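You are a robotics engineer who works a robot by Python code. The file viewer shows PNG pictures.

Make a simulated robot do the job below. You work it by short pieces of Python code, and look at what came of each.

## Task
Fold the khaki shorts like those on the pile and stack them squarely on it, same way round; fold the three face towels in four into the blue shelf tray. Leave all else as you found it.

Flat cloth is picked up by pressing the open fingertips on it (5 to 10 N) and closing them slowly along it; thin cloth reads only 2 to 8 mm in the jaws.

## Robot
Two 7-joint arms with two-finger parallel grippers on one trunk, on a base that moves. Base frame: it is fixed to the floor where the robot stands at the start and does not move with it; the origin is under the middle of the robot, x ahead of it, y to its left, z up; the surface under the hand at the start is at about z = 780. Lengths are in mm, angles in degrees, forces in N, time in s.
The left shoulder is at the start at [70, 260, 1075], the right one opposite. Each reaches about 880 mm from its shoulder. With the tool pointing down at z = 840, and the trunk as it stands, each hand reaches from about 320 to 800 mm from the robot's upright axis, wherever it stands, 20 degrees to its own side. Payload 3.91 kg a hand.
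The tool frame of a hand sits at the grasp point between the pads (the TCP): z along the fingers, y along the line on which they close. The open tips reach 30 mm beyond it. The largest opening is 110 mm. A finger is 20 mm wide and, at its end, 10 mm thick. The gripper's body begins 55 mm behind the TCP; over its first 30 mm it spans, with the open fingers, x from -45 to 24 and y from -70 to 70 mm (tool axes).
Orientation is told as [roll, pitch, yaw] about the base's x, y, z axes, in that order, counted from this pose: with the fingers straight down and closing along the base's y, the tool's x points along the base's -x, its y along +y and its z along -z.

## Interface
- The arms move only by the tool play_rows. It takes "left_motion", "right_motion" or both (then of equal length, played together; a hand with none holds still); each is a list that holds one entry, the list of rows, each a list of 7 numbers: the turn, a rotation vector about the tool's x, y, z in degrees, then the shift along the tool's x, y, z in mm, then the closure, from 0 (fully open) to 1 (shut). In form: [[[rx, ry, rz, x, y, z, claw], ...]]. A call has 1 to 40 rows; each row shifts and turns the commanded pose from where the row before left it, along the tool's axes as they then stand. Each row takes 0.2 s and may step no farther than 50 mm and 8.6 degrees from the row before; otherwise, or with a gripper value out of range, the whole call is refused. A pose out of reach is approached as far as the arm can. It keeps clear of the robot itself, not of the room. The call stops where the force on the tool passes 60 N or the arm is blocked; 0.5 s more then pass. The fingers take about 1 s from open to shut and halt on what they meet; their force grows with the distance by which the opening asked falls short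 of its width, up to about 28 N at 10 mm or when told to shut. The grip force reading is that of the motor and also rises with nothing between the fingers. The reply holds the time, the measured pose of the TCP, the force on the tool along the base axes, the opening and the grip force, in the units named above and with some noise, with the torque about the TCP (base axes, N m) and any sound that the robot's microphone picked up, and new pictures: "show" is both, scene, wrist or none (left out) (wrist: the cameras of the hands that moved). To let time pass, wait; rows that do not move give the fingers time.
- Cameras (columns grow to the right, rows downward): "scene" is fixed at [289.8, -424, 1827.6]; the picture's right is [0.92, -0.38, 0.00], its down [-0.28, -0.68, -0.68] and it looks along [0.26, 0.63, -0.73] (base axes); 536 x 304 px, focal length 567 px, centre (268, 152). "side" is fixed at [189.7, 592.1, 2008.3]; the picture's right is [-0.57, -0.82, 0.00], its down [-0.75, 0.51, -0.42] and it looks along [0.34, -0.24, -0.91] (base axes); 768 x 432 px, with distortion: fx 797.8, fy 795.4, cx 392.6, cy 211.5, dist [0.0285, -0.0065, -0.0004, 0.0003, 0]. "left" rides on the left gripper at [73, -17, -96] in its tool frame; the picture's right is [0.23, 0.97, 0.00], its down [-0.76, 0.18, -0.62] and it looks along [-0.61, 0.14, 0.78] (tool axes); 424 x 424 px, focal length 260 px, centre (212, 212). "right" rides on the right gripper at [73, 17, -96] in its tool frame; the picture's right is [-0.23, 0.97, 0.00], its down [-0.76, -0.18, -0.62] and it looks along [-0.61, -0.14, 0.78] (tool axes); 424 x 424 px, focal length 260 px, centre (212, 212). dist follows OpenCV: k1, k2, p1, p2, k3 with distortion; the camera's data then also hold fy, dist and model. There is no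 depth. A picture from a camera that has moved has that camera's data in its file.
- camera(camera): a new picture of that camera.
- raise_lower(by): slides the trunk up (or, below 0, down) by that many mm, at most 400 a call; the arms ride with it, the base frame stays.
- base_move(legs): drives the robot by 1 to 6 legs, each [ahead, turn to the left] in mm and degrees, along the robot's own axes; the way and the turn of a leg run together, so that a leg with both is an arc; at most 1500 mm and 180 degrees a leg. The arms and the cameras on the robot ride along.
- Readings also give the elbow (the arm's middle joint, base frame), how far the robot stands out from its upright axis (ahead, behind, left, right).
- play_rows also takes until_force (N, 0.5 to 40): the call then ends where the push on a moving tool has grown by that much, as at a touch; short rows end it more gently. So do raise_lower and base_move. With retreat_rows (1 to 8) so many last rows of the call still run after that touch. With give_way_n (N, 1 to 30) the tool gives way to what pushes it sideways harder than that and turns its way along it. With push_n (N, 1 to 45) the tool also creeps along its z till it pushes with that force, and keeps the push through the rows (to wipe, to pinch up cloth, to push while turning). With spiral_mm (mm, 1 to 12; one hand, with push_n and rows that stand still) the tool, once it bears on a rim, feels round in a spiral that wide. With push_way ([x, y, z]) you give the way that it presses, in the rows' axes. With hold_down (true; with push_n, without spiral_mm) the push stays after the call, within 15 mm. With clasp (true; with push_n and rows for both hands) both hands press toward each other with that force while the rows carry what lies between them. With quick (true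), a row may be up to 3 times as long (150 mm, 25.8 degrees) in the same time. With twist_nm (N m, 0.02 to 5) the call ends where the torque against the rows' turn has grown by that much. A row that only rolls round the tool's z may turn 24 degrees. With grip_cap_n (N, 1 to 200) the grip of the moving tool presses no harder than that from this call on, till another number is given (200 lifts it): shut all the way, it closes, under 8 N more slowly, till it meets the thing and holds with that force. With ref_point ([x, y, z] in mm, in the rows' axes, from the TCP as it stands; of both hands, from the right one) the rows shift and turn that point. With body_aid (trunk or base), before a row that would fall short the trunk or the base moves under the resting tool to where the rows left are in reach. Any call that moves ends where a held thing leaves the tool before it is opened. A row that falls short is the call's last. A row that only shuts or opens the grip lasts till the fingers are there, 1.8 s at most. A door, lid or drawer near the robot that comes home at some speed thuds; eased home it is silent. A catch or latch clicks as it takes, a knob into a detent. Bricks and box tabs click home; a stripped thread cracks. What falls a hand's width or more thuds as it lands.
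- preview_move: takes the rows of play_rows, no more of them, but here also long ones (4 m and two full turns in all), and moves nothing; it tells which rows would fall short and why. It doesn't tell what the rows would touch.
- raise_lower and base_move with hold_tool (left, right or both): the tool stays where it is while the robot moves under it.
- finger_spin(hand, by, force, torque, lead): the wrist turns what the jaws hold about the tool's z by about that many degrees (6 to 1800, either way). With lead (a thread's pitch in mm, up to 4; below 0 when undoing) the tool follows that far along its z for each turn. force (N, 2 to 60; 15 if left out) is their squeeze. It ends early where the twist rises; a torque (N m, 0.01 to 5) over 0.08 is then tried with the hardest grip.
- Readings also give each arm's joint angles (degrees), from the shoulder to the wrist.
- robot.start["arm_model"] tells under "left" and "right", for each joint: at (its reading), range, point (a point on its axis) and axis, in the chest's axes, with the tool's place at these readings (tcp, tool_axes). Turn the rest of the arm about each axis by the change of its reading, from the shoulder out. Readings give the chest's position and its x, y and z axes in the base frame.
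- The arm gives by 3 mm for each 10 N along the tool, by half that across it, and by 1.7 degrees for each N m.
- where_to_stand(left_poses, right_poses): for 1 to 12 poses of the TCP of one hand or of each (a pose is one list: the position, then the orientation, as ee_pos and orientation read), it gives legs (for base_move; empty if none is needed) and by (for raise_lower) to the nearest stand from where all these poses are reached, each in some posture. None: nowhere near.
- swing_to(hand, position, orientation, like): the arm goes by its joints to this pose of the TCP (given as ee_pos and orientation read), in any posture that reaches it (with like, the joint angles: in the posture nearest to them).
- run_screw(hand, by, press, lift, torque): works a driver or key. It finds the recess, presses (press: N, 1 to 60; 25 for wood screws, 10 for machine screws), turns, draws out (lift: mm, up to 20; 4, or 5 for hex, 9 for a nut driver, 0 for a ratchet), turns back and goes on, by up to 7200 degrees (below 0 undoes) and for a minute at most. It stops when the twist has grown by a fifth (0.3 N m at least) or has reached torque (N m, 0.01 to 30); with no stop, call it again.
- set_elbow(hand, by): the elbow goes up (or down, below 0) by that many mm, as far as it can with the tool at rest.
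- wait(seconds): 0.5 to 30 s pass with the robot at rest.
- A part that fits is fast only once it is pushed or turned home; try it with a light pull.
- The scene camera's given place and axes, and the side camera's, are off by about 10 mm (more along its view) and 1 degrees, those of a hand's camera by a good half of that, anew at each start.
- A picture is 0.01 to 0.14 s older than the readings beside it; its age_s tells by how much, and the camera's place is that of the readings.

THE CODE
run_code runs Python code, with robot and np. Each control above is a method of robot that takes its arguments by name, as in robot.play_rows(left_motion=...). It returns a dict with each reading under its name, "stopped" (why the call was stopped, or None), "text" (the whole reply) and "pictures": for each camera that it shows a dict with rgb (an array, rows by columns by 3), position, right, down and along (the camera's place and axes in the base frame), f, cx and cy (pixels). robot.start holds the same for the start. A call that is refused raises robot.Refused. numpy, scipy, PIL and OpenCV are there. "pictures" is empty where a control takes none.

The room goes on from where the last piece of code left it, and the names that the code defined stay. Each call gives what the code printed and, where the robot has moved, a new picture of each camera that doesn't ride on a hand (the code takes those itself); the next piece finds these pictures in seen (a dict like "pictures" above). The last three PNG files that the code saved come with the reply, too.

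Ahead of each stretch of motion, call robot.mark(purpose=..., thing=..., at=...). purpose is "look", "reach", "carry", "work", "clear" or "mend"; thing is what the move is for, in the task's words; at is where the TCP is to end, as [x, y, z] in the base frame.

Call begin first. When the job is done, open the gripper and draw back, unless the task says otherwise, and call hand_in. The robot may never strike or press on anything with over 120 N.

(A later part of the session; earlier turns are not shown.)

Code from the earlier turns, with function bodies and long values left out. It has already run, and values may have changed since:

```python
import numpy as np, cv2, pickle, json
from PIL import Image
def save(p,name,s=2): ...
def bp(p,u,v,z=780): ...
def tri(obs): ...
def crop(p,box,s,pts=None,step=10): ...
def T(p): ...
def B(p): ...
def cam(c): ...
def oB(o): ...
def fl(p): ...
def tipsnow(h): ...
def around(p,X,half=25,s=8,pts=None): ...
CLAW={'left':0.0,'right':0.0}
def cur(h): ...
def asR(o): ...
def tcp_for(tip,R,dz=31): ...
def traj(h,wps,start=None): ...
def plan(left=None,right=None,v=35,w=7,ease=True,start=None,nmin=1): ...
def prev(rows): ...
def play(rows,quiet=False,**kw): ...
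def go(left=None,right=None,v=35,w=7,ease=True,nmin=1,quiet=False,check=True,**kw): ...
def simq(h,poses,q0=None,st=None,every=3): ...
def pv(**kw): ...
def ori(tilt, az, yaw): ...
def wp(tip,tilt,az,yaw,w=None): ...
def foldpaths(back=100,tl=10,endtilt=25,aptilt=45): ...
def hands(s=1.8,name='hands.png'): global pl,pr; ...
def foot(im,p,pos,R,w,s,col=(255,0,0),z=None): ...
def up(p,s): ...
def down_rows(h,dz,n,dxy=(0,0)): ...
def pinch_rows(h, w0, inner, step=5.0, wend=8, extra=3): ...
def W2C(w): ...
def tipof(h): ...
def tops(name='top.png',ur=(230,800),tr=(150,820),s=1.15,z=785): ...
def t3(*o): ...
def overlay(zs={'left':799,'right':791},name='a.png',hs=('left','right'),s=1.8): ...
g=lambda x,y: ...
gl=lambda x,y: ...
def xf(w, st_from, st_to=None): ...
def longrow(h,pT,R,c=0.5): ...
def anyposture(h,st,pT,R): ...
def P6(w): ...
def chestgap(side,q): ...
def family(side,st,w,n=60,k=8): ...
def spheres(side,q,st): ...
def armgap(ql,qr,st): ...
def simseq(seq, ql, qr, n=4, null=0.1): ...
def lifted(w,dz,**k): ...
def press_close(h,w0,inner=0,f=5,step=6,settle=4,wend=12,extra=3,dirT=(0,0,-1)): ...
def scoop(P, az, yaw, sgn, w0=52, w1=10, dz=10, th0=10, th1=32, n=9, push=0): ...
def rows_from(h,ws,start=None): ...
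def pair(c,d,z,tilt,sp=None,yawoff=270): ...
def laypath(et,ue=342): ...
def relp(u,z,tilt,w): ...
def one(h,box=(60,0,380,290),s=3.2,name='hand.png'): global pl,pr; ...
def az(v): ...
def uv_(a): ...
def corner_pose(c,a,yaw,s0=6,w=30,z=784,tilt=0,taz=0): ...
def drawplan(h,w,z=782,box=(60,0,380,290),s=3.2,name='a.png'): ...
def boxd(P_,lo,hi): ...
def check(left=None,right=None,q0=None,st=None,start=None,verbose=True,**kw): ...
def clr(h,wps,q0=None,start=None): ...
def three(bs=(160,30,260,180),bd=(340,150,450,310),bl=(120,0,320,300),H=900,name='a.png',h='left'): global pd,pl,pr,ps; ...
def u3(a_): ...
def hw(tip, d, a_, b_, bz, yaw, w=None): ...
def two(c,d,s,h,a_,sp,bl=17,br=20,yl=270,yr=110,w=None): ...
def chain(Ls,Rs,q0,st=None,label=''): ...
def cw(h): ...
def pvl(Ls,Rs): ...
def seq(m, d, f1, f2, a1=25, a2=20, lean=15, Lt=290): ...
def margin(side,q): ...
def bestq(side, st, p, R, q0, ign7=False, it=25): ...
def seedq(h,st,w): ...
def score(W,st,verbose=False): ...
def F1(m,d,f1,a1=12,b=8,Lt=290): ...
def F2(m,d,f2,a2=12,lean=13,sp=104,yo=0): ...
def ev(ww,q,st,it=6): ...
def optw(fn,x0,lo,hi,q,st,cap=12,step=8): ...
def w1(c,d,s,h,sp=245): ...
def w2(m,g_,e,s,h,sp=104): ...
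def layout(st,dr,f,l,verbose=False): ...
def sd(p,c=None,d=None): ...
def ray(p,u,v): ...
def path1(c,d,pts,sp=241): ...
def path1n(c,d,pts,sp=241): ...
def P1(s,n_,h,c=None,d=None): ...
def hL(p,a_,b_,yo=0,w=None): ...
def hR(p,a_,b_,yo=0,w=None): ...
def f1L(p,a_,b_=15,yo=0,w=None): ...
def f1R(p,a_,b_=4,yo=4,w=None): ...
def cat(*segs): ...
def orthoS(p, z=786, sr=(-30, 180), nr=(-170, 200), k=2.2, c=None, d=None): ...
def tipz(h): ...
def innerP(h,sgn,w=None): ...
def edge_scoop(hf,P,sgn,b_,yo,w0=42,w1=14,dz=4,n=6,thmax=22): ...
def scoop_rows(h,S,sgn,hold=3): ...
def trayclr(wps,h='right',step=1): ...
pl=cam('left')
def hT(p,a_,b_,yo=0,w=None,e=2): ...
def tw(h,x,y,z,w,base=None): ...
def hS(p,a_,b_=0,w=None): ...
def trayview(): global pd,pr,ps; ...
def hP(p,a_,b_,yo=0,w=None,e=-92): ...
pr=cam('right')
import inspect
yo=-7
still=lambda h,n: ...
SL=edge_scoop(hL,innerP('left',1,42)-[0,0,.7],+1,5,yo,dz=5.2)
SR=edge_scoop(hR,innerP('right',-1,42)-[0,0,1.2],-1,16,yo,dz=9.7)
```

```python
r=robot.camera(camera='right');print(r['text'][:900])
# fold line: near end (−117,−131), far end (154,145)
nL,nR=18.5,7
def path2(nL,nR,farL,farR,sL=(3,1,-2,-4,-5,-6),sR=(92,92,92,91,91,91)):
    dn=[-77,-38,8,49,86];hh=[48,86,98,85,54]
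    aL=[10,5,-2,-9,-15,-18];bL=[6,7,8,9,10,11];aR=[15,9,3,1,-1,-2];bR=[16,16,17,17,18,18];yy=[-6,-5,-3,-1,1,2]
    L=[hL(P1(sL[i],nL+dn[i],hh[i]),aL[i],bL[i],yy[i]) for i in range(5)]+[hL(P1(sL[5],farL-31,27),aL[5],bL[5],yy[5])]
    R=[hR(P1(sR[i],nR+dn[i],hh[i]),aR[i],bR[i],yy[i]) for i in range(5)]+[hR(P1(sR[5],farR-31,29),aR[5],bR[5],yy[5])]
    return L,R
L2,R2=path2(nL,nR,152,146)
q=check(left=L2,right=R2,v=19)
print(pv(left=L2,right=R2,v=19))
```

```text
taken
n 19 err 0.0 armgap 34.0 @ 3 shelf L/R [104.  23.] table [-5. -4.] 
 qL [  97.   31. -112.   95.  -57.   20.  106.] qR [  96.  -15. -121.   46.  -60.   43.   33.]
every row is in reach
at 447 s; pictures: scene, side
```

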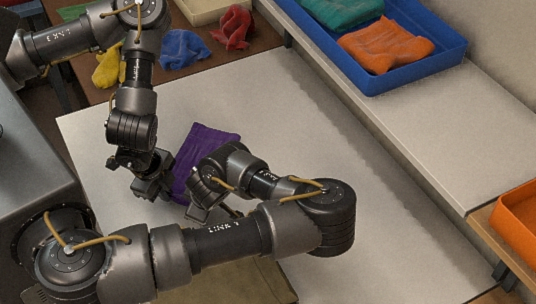

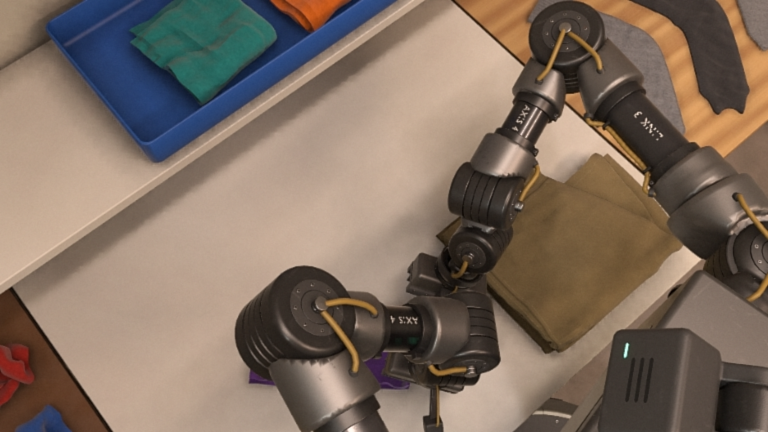

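```python
robot.mark(purpose='work',thing='purple face towel',at=fl(B(L2[-1][0])))
go(left=L2[:3],right=R2[:3],v=18)
hands()
save(np.hstack([orthoS(pl,786,(-70,170),(-120,200),1.8),orthoS(pr,786,(-70,170),(-120,200),1.8)]),'o.png',1)
```

```text
t=449.9 stop=None
 left: T[512.9 471.7 907.1] o[ -1.7  -8.3 -47.2] F[ 1.6 -2.6 -1.6] w=6.8 g=21.1 q=[ 112.   21. -112.  123.  -60.    6.  133.] el=[ 435.  719. 1254.]
 right: T[579.4 387.7 907.3] o[ -2.1 -17.1 133.2] F[-2.7  2.   1.6] w=3.8 g=28.0 q=[ 102.    7. -102.   93.  -63.   20.   57.] el=[ 583.   90. 1200.]
 base T[ 95.7 282.2] h=10.6 chest z=1126.0
 EXTRA: left joints allow a turn about the tool's z of: [310.0, -40.0] | right joints allow a turn about the tool's z of: [120.0, -250.0]
at 450 s; pictures: scene, side, hands.png, o.png
```

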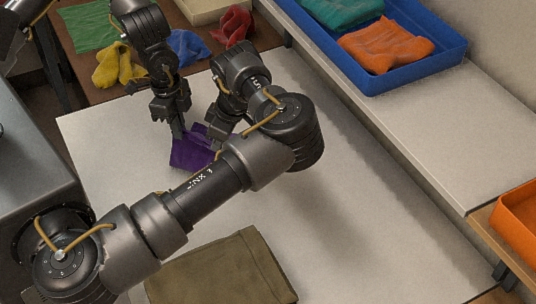

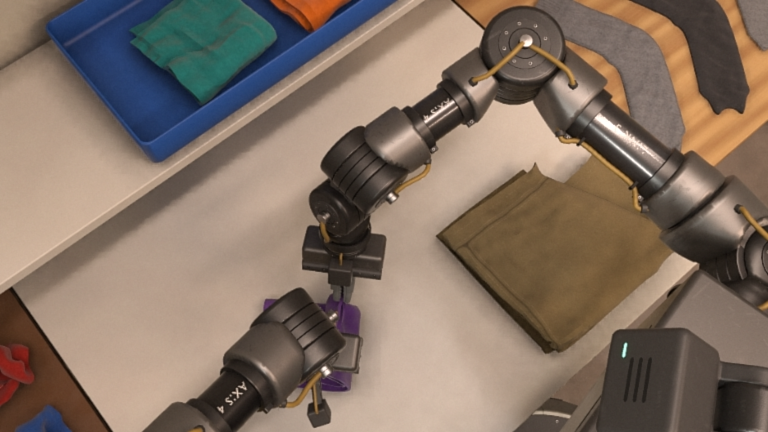

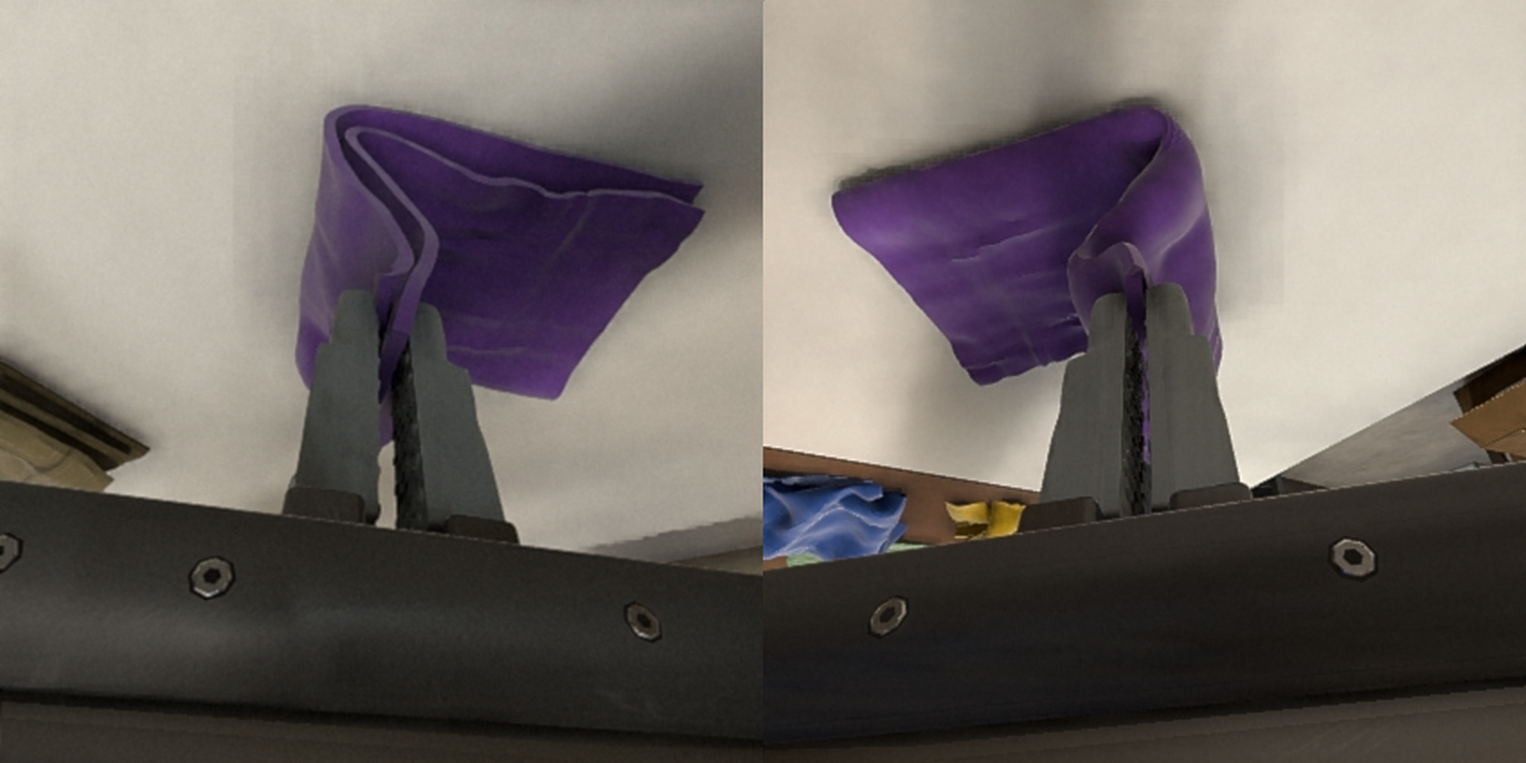

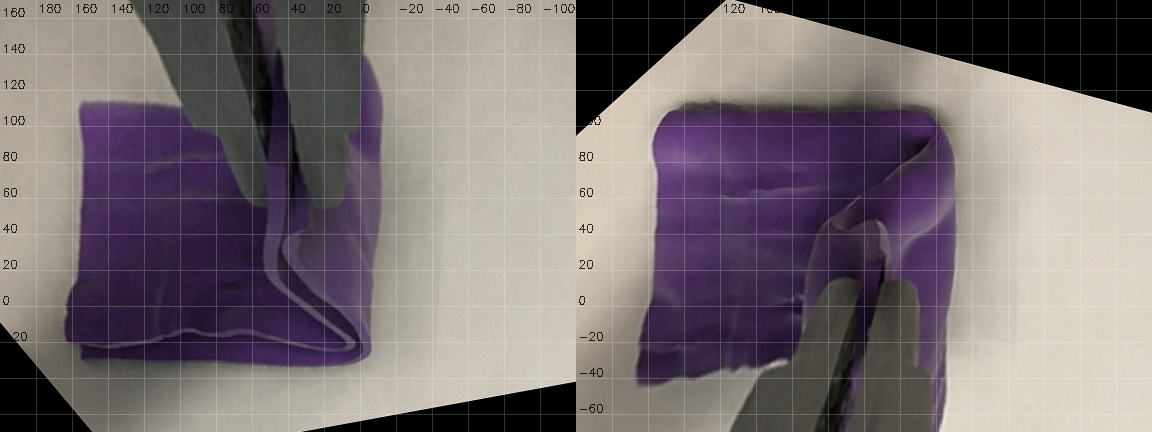

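```python
A_=crop(pl,(140,40,300,260),4,step=20);B_=crop(pr,(140,40,300,260),4,step=20)
Image.fromarray(np.hstack([A_,B_])).save('a.png')
pd=cam('side');ps=cam('scene')
Image.fromarray(np.hstack([crop(pd,(250,270,390,410),5,step=20),crop(ps,(150,100,250,200),7,step=20)])).save('b.png')
```

```text
at 450 s; pictures: a.png, b.png
```

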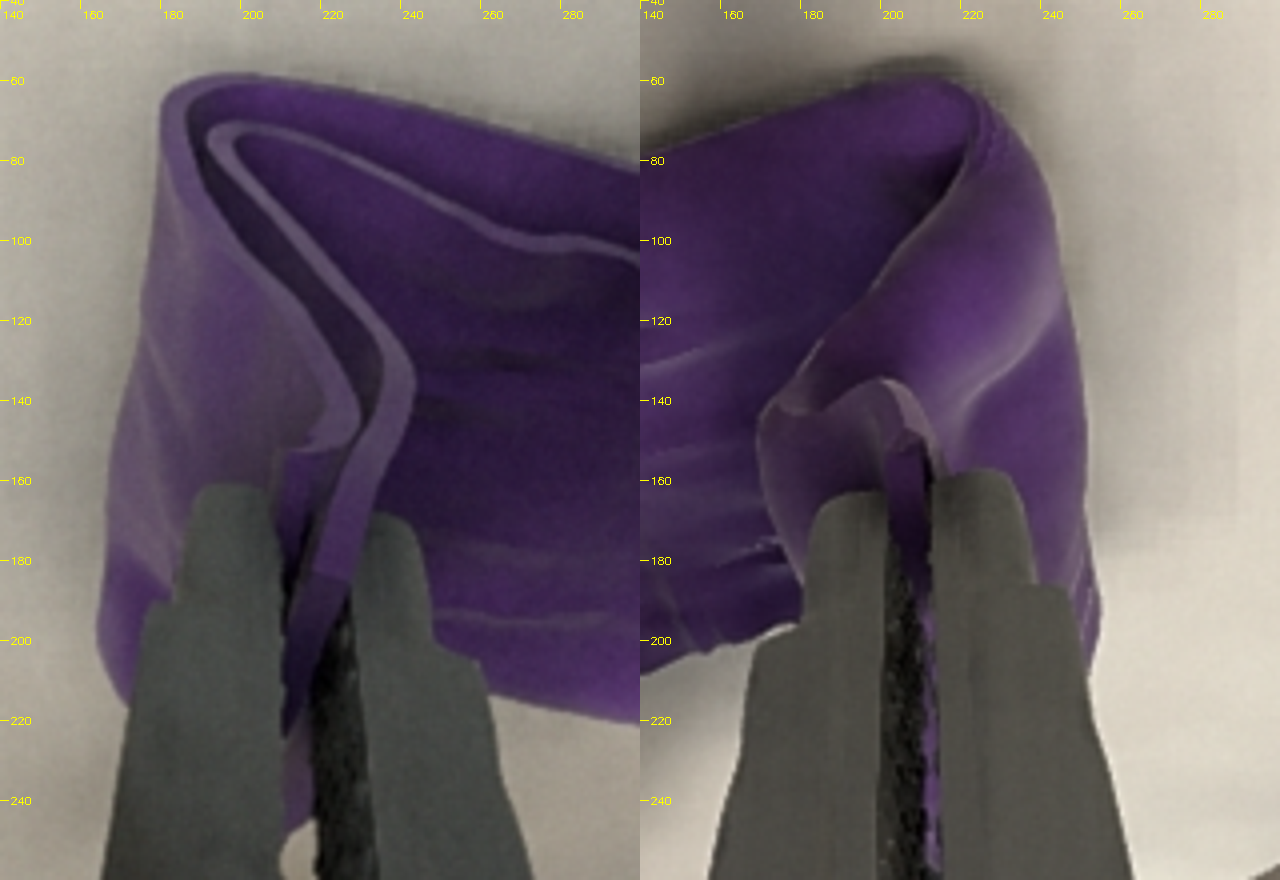

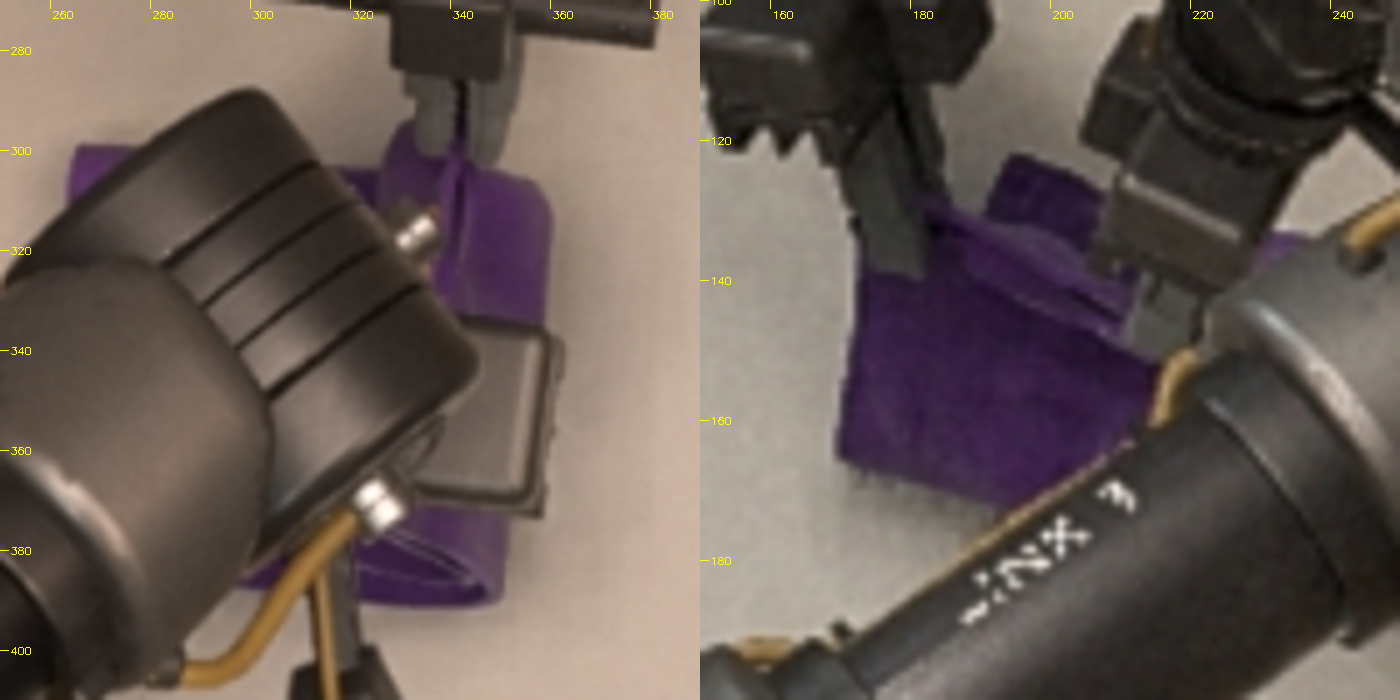

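```python
L2b=[hL(P1(-2.5,68,85),-9,9,-1),hL(P1(-3,102,54),-15,10,1),hL(P1(-3,124,27),-18,11,1)]
R2b=[hR(P1(90,61,85),1,17,-1),hR(P1(89,99,54),-1,18,1),hR(P1(89,122,29),-2,18,1)]
q=check(left=L2b,right=R2b,v=18)
robot.mark(purpose='work',thing='purple face towel',at=fl(B(L2b[-1][0])))
go(left=L2b,right=R2b,v=18)
hands()
save(np.hstack([orthoS(pl,790,(-70,170),(-40,220),2.2),orthoS(pr,790,(-70,170),(-40,220),2.2)]),'o.png',1)
```

```text
n 11 err 0.0 armgap 44.0 @ 0 shelf L/R [101.  22.] table [16. 25.] 
 qL [  97.   31. -112.   94.  -57.   21.  104.] qR [  96.  -17. -124.   42.  -59.   46.   33.]
t=452.4 stop=None
 left: T[584.1 550.6 836.2] o[-18.4 -10.2 -39.8] F[ 0.7 -1.6 -0.5] w=6.8 g=20.9 q=[ 101.   30. -118.   96.  -51.   22.  107.] el=[ 421.  776. 1176.]
 right: T[654.1 467.1 839.4] o[  1.5 -18.3 135.8] F[-2.2  1.2  2.2] w=3.6 g=28.5 q=[  96.  -16. -123.   44.  -59.   45.   34.] el=[ 539.  235. 1145.]
 base T[ 95.7 282.2] h=10.6 chest z=1125.0
 EXTRA: left joints allow a turn about the tool's z of: [290.0, -70.0] | right joints allow a turn about the tool's z of: [160.0, -240.0]
at 452 s; pictures: scene, side, hands.png, o.png
```

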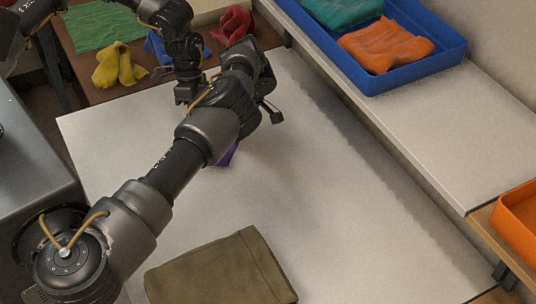

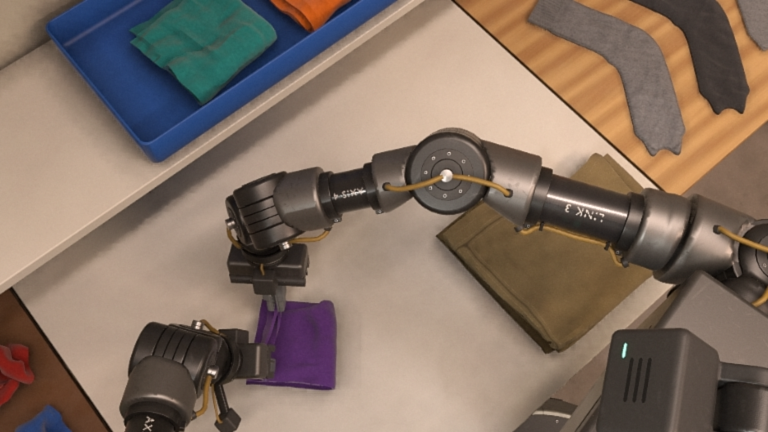

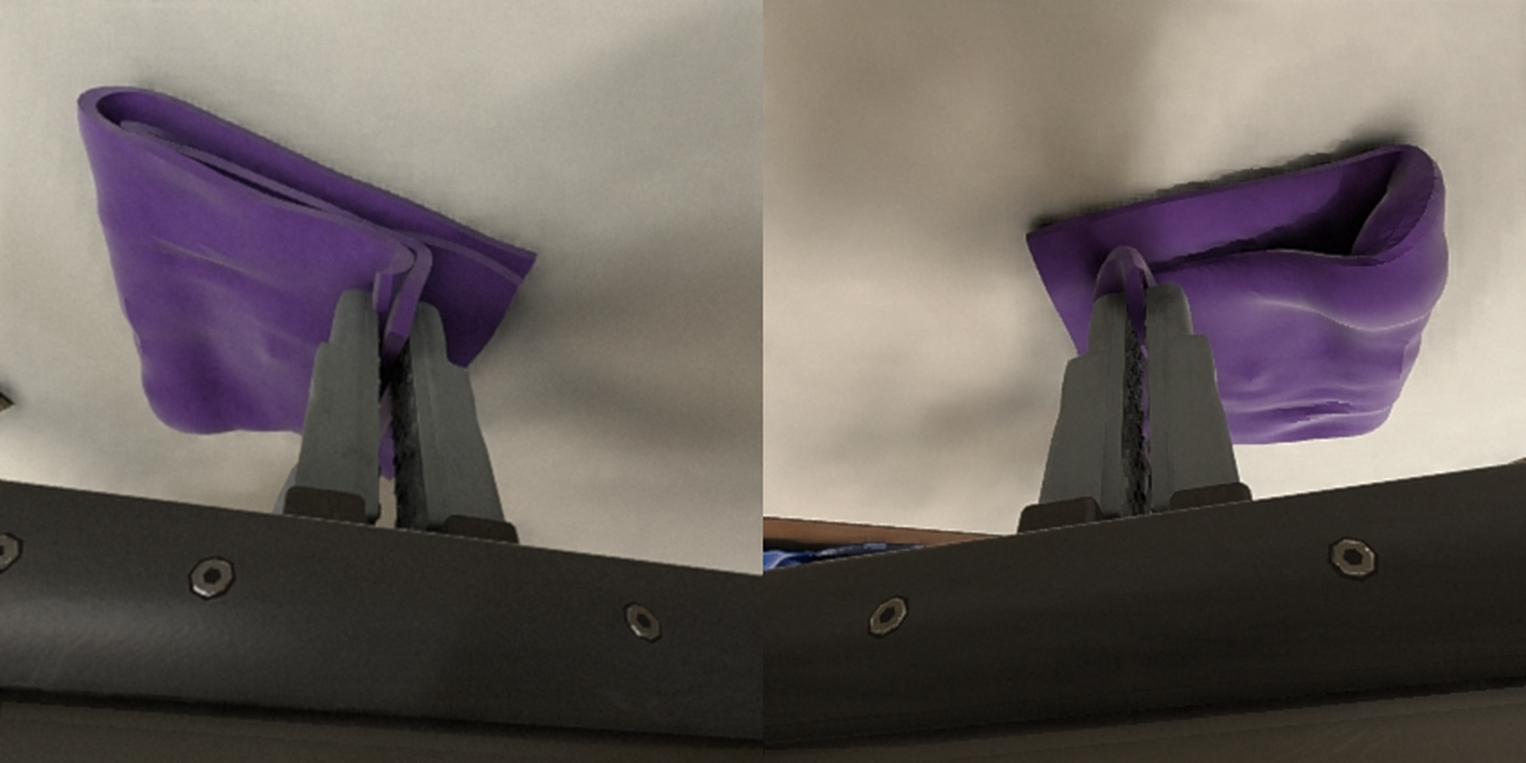

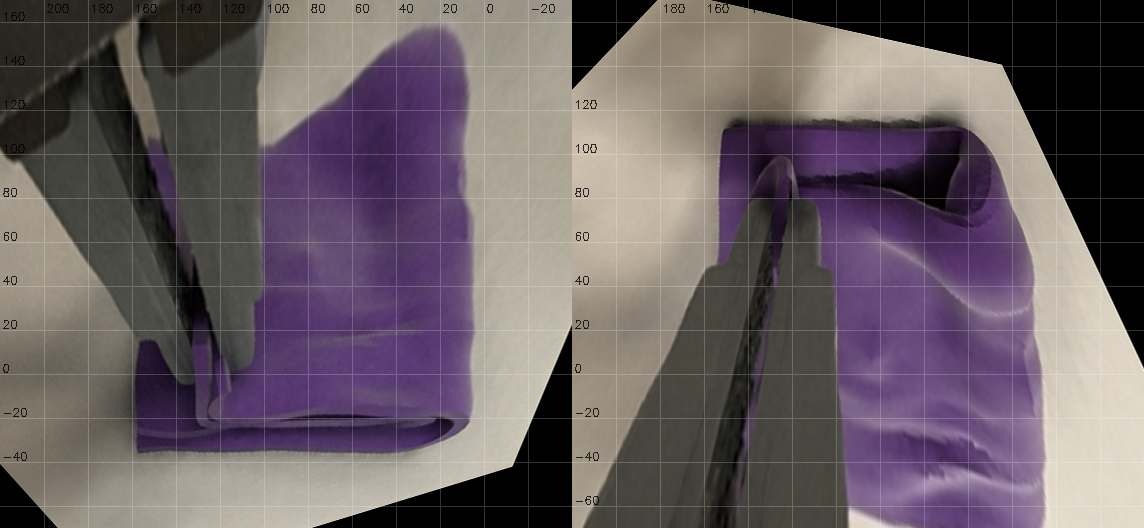

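```python
nl,nr=125,125
La=[hL(P1(-3,nl+2,23),-17,11,0,12),hL(P1(-3,nl+11,22),-12,11,0,27),hL(P1(-3,nl+43,22),-4,11,0,30)]
Ra=[hR(P1(89,nr+2,26),-1,18,0,14),hR(P1(89,nr+11,25),2,18,0,28),hR(P1(89,nr+38,25),8,18,0,30)]
Lb=[hL(P1(-14,nl+52,62),2,12,0,34),wp([545,610,905],25,-70,-55,38),wp([500,570,960],45,-80,-70,42)]
Rb=[hR(P1(86,nr+34,62),12,16,0,34),hR(P1(66,92,84),14,8,0,44),hR(P1(42,22,72),16,0,0,52)]
q=check(left=La,right=Ra,v=8,ease=False,nmin=7)
st_={'left':(La[-1][0],La[-1][1]),'right':(Ra[-1][0],Ra[-1][1])}
q2=check(left=Lb,right=Rb,v=32,start=st_,q0=q)
rows=cat((La,Ra,dict(v=8,ease=False,nmin=7)),(Lb,Rb,dict(v=32)))
t=prev(rows)
```

```text
n 8 err 0.0 armgap 49.0 @ 1 shelf L/R [102.  30.] table [12. 18.] 
 qL [  99.   30. -114.   96.  -59.    8.  102.] qR [  93.  -16. -118.   41.  -54.   36.   33.]
n 11 err 0.0 armgap 49.0 @ 0 shelf L/R [102.  16.] table [17. 18.] 
 qL [104.  63. -99. 120. -48.  29.  80.] qR [ 104.   -5. -104.  104.  -67.   -6.   74.]
17 rows; every row is in reach
at 452 s; pictures: scene, side
```

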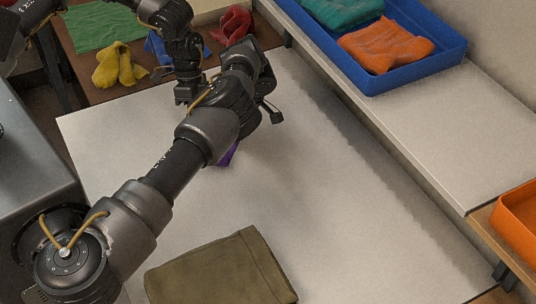

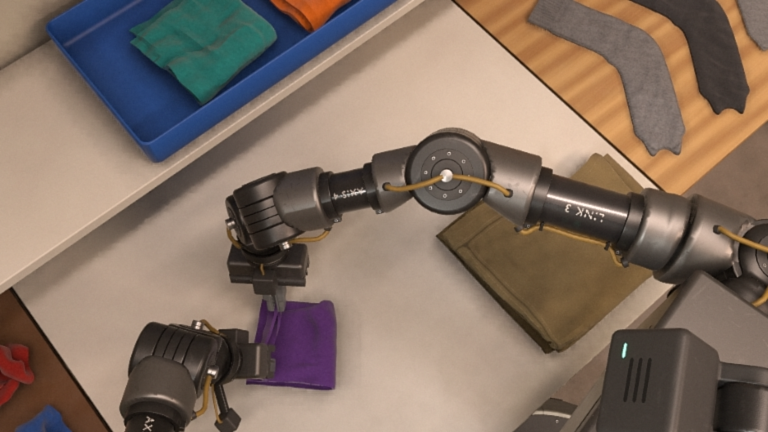

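```python
robot.mark(purpose='clear',thing='purple face towel',at=fl(B(Rb[-1][0])))
play(rows)
hands()
pd=cam('side')
save(np.hstack([orthoS(pd,795,(-70,170),(-40,220),2.2),orthoS(pr,795,(-70,170),(-40,220),2.2)]),'o.png',1)
```

```text
t=456.2 stop=None
 left: T[496.2 591.1 982.6] o[ -9.9 -43.9 -65.9] F[-1.   0.8  0. ] w=41.9 g=0.1 q=[ 115.   62. -114.  121.  -40.   29.   82.] el=[ 249.  901. 1200.]
 right: T[537.2 425.7 879.8] o[-15.9   0.3 135.6] F[ 0.6 -0.5  0.6] w=51.7 g=0.2 q=[ 105.   -5. -106.  105.  -65.   -5.   74.] el=[ 561.  167. 1214.]
 base T[ 95.7 282.2] h=10.6 chest z=1125.7
 EXTRA: left joints allow a turn about the tool's z of: [250.0, -90.0] | right joints allow a turn about the tool's z of: [100.0, -250.0]
at 456 s; pictures: scene, side, hands.png, o.png
```

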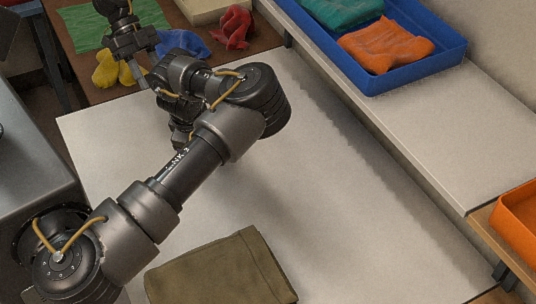

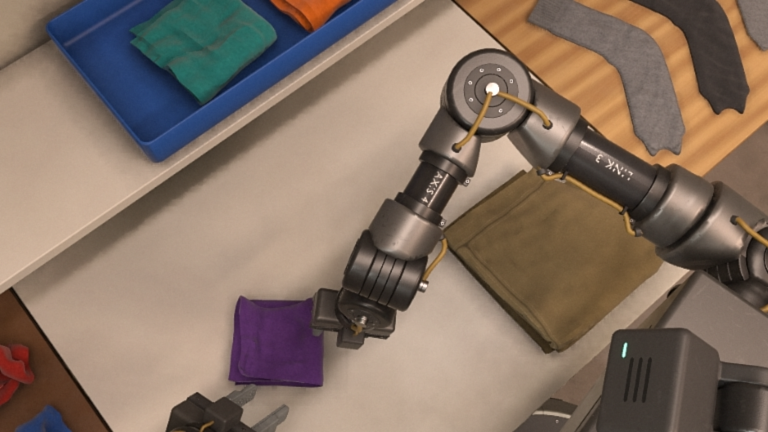

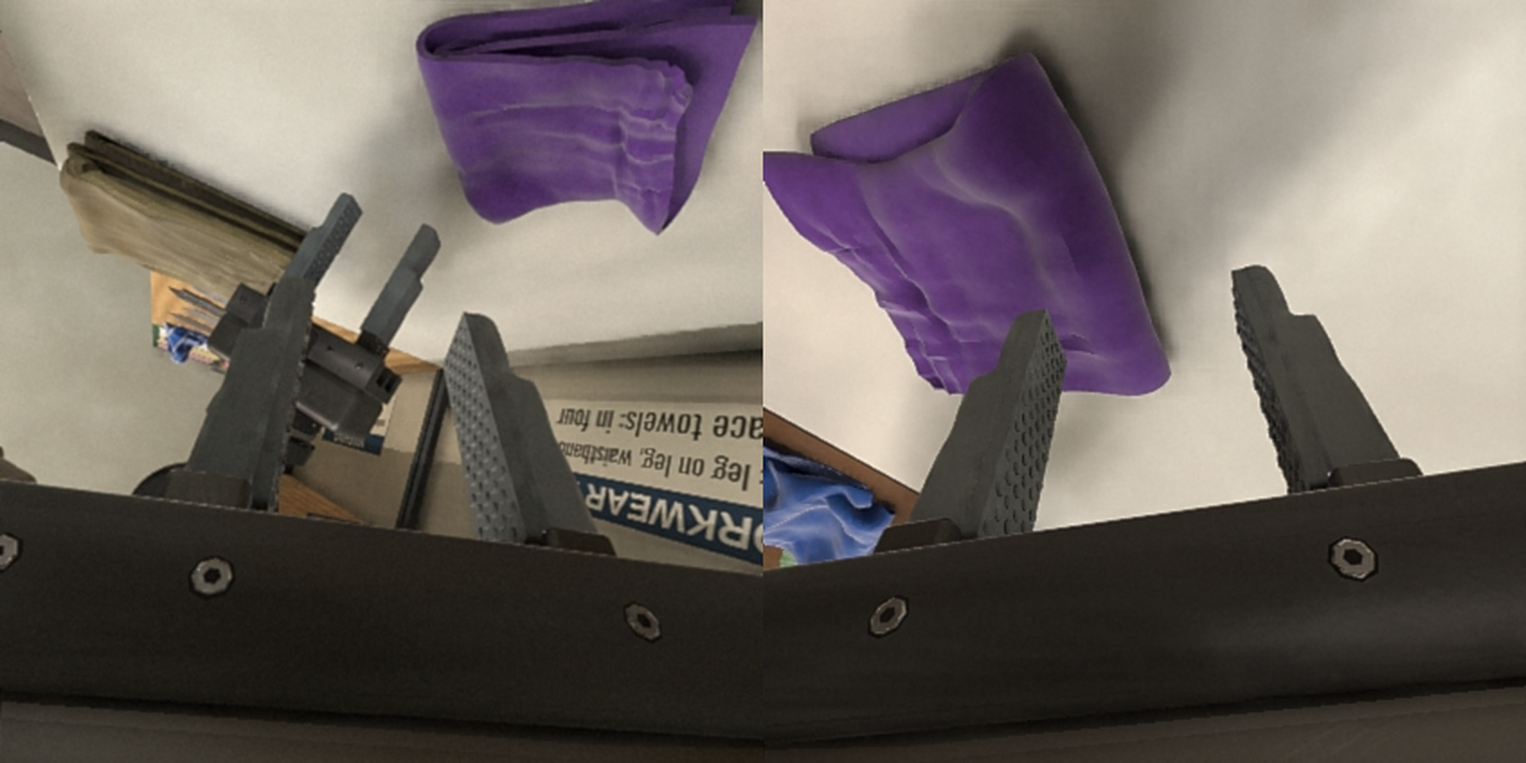

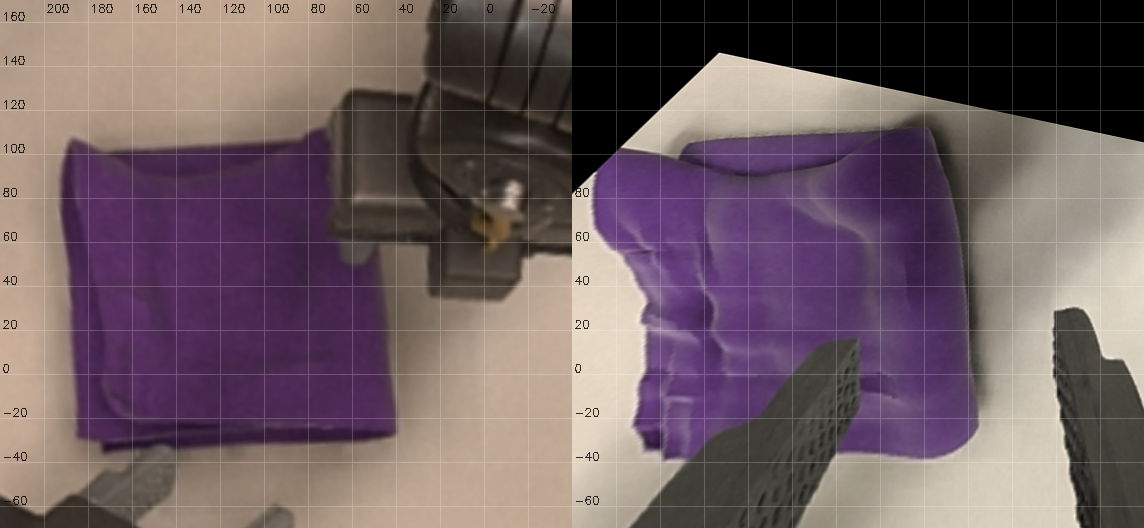

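```python
A_=crop(pl,(220,0,424,150),4.5,step=20);B_=crop(pd,(215,280,345,400),675/120,step=20)
hh=min(A_.shape[0],B_.shape[0]);Image.fromarray(np.hstack([A_[:hh],B_[:hh]])).save('a.png')
Image.fromarray(crop(pr,(0,10,260,250),4,step=20)).save('b.png')
save(np.hstack([orthoS(pl,790,(-70,170),(-40,220),2.2),orthoS(pr,790,(-70,170),(-40,220),2.2)]),'o.png',1)
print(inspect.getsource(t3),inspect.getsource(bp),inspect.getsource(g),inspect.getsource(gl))
```

```text
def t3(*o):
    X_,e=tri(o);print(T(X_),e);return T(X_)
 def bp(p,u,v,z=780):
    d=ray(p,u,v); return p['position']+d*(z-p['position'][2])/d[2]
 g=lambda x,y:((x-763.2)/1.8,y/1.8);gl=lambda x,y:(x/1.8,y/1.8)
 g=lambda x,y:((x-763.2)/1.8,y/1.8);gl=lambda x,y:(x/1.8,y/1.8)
at 456 s; pictures: a.png, b.png, o.png
```

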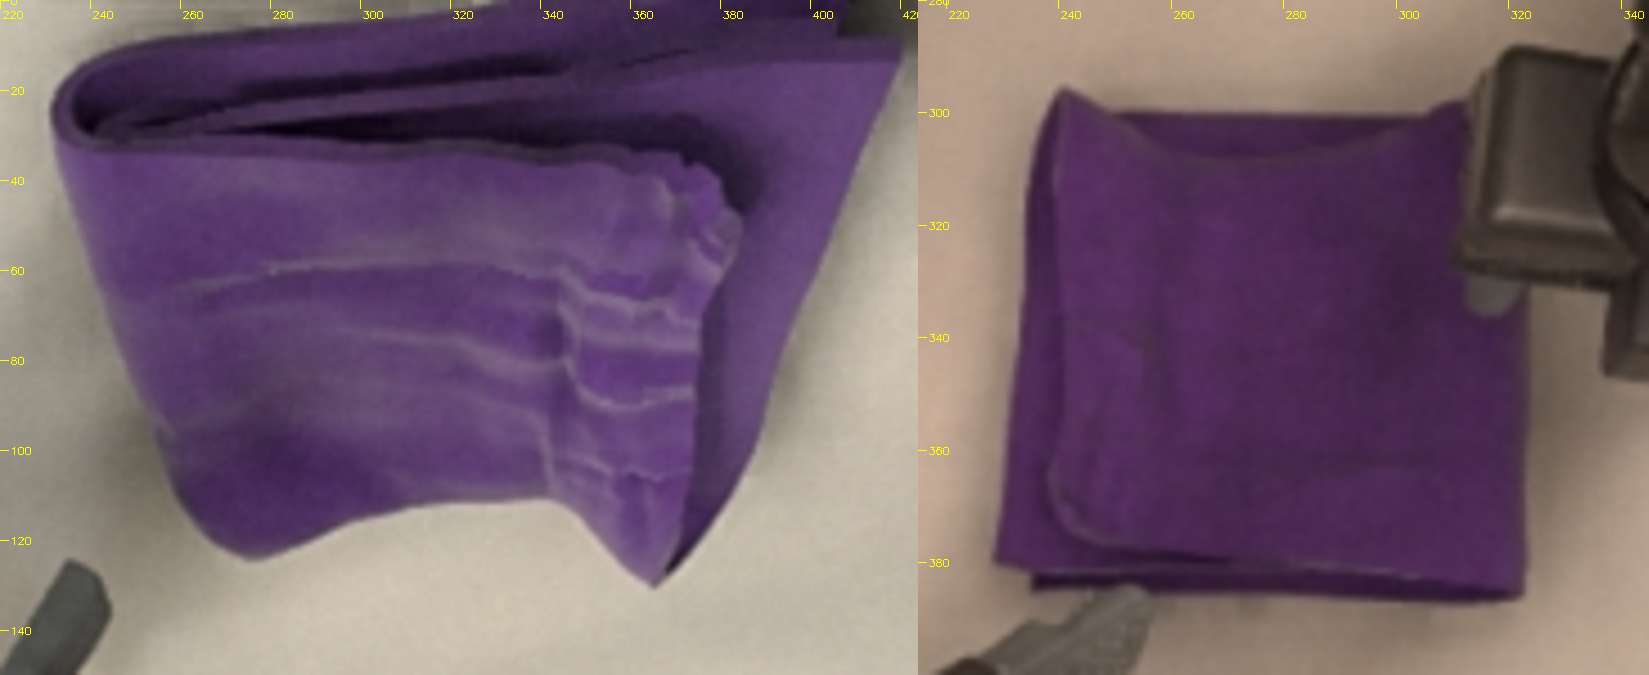

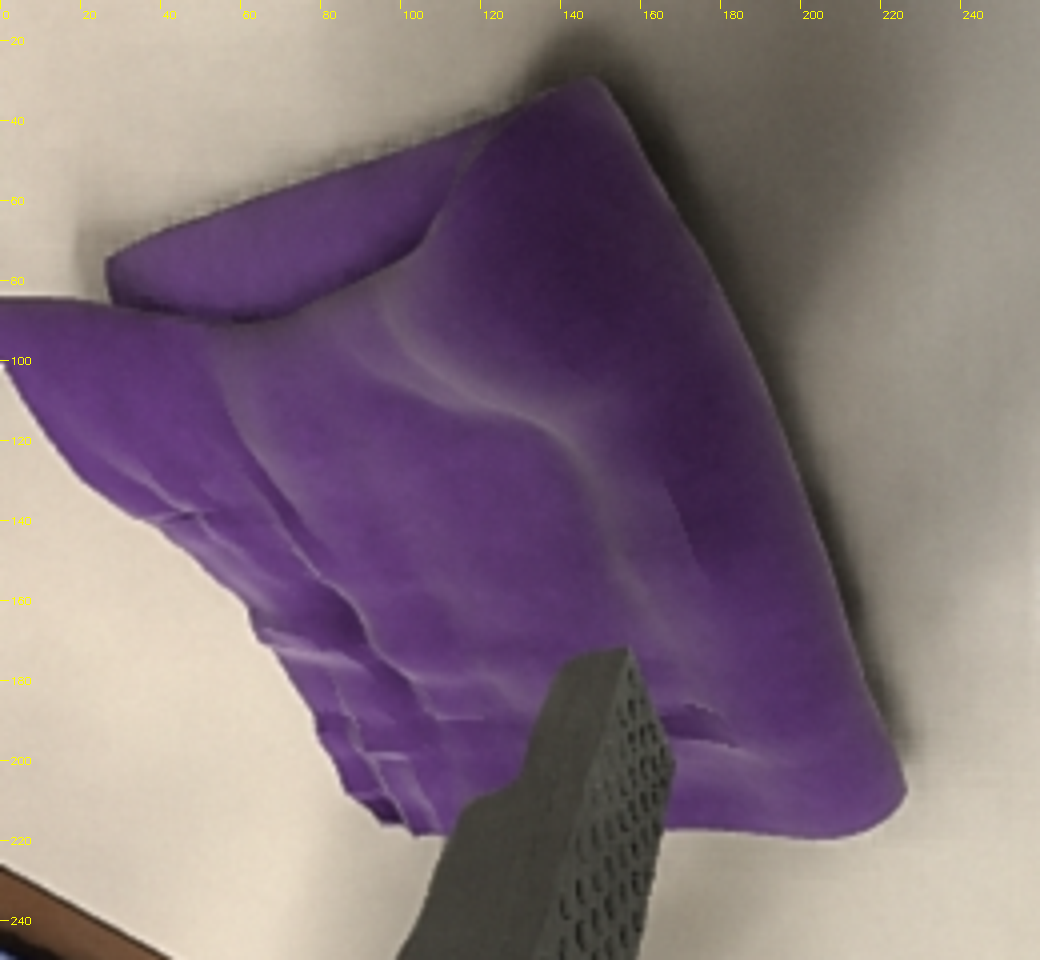

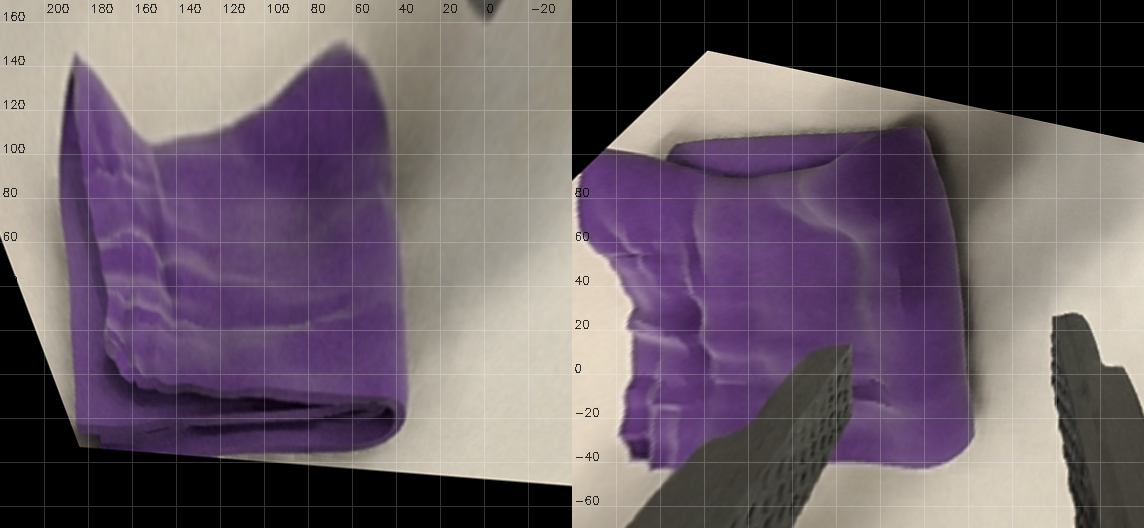

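```python
def S3(*o):
    X_,e=tri(o);x=T(X_);print(sd(x),round(x[2]-780,1),np.round(e,1));return x
S3((pl,365,130),(pd,240.5,296))
S3((pl,276,124),(pr,147,30))
S3((pl,420,10),(pd,228.5,380))
S3((pl,231,25),(pr,226,208),(pd,322.5,384))
for px in[(226,208),(212,160),(195,110),(175,70),(155,38)]:
    print([sd(T(bp(pr,*px,z=z))) for z in(786,792,798)])
```

```text
[ 99.8 181.3] 36.0 [[1.4 0.4]
 [1.  0.2]]
[116.1  64.8] 23.0 [[ -4.8  -4.2]
 [-15.9  -3.8]]
[-28.5 184.5] 13.6 [[1.1 0.2]
 [0.5 0.1]]
[-24.4  38.5] 14.3 [[ 0.4  0.1]
 [-2.1 -0. ]
 [ 1.4  0.5]]
[array([-31.2,  39.6]), array([-26.4,  37.4]), array([-21.5,  35.2])]
[array([19.2, 42.2]), array([22.4, 39.9]), array([25.6, 37.6])]
[array([60.2, 46.1]), array([62.1, 43.6]), array([63.9, 41.2])]
[array([87.7, 53.1]), array([88.6, 50.4]), array([89.6, 47.8])]
[array([107.4,  60.7]), array([107.6,  57.8]), array([107.9,  54.8])]
at 456 s; pictures: none, as the robot has not moved
```

```python
yo=4
R_=hR(P1(0,0,0),15,0,yo)[1];Pk=P1(37,83,18);S0=(Pk-R_@[0,-26,30],R_,52)
for s_ in(1,-1):
    x=S0[0]+R_@[0,-s_*26,30];print(sd(x),round(x[2]-780,1))
mid=hR(P1(39,52,48),15,0,3,52)
q=check(right=[mid,S0],v=20)
robot.mark(purpose='reach',thing='purple face towel',at=fl(B(S0[0])))
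go(right=[mid,S0],v=20,quiet=True)
play({'right':still('right',3)},push_n=5)
for s_ in(1,-1):
    x=innerP('right',-s_,52);print(sd(x),round(x[2]-780,1))
hands()
```

```text
[37. 83.] 18.0
[40.6 32.9] 4.6
n 7 err 0.0 armgap 65.0 @ 3 shelf L/R [202. 123.] table [172.   1.] 
 qL [ 115.   62. -114.  121.  -40.   29.   82.] qR [  98.   -9. -111.   91.  -61.   -6.   61.]
t=458.8 stop=None
 left: T[496.2 590.7 982.2] o[ -9.9 -43.9 -65.9] F[-0.9  0.7 -0.1] w=41.9 g=0.0 q=[ 115.   62. -114.  121.  -40.   29.   82.] el=[ 249.  901. 1200.]
 right: T[559.8 456.7 818.4] o[-14.7   1.4 139.4] F[ 0.4 -1.2  1.5] w=51.7 g=0.1 q=[  98.  -10. -112.   91.  -61.   -6.   62.] el=[ 557.  197. 1165.]
 base T[ 95.7 282.2] h=10.6 chest z=1125.8
 EXTRA: right joints allow a turn about the tool's z of: [120.0, -170.0]
[36.5 83. ] 16.0
[40.1 32.8] 2.8
at 459 s; pictures: scene, side, hands.png
```

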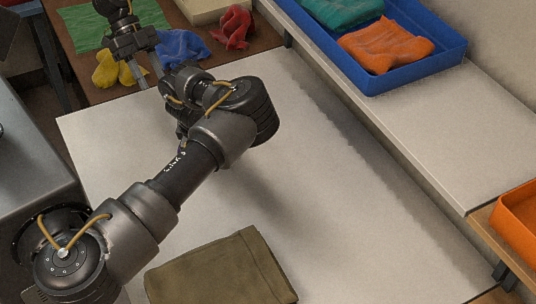

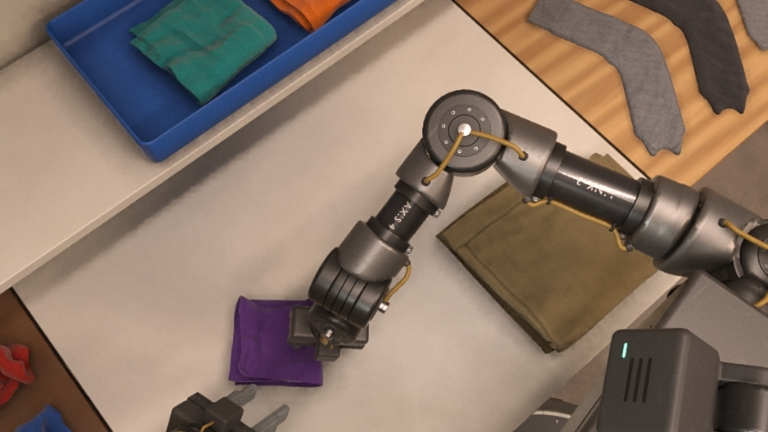

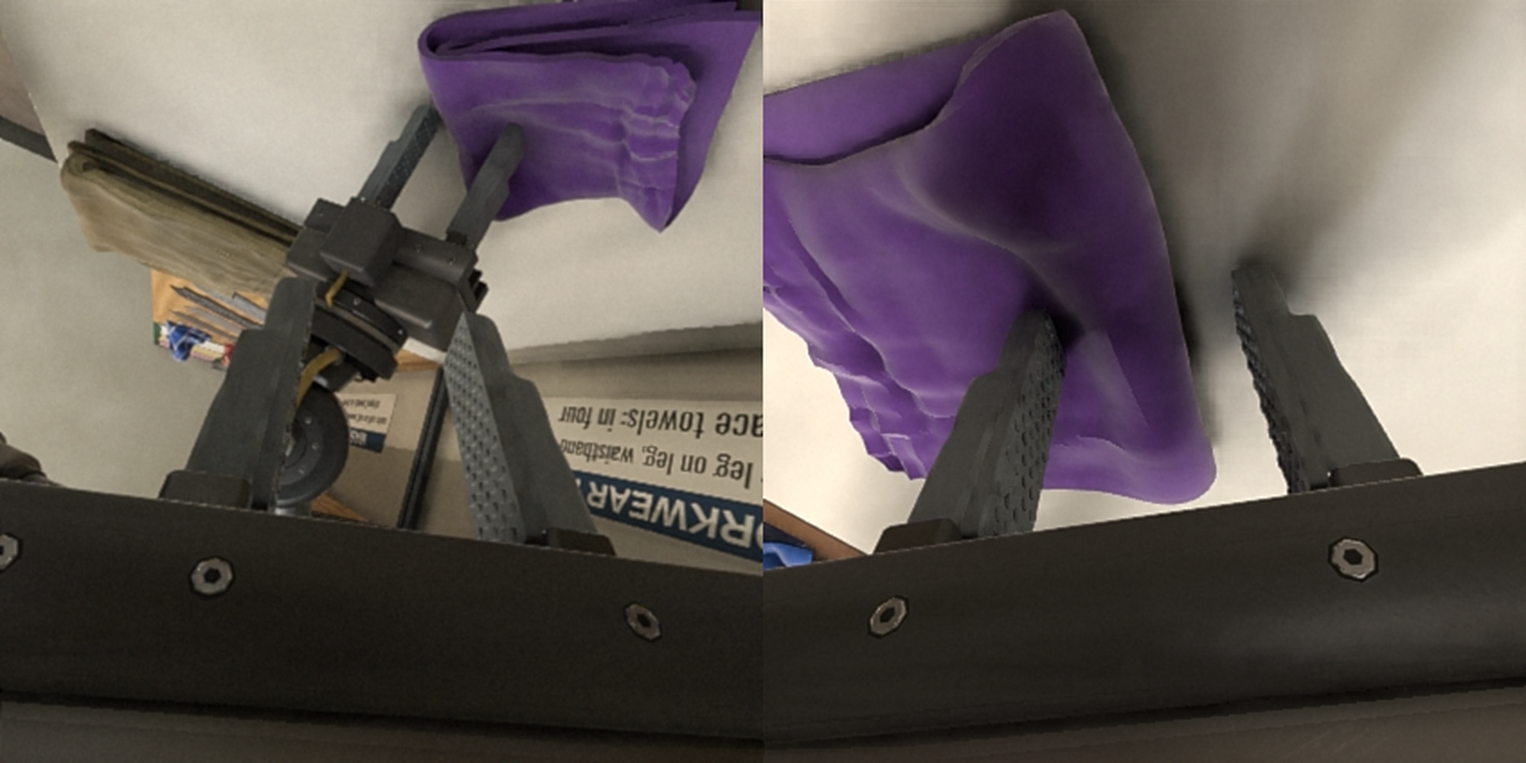

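```python
SR=edge_scoop(hR,innerP('right',-1,52),-1,0,yo,w0=52,w1=17,dz=15.2,n=8,thmax=38)
robot.mark(purpose='reach',thing='purple face towel',at=fl(B(SR[-1][0])))
play({'right':scoop_rows('right',SR,-1)[1:]},push_n=4.5)
x=tipof('right');print(x,sd(x))
hands()
```

```text
t=461.7 stop=None
 left: T[496.1 590.5 982.3] o[ -9.9 -43.9 -65.9] F[-0.8  0.5 -0.2] w=41.9 g=0.2 q=[ 115.   62. -114.  121.  -40.   29.   82.] el=[ 249.  901. 1200.]
 right: T[565.4 463.4 816.3] o[-37.9   2.7 138.9] F[ 0.5 -1.1  4.4] w=9.1 g=28.2 q=[  94.   -5. -115.  105.  -52.  -38.   64.] el=[ 570.  169. 1142.]
 base T[ 95.7 282.2] h=10.6 chest z=1125.7
 EXTRA: right joints allow a turn about the tool's z of: [120.0, -150.0]
[578.8 476.9 791.9] [37.5 78. ]
at 462 s; pictures: scene, side, hands.png
```

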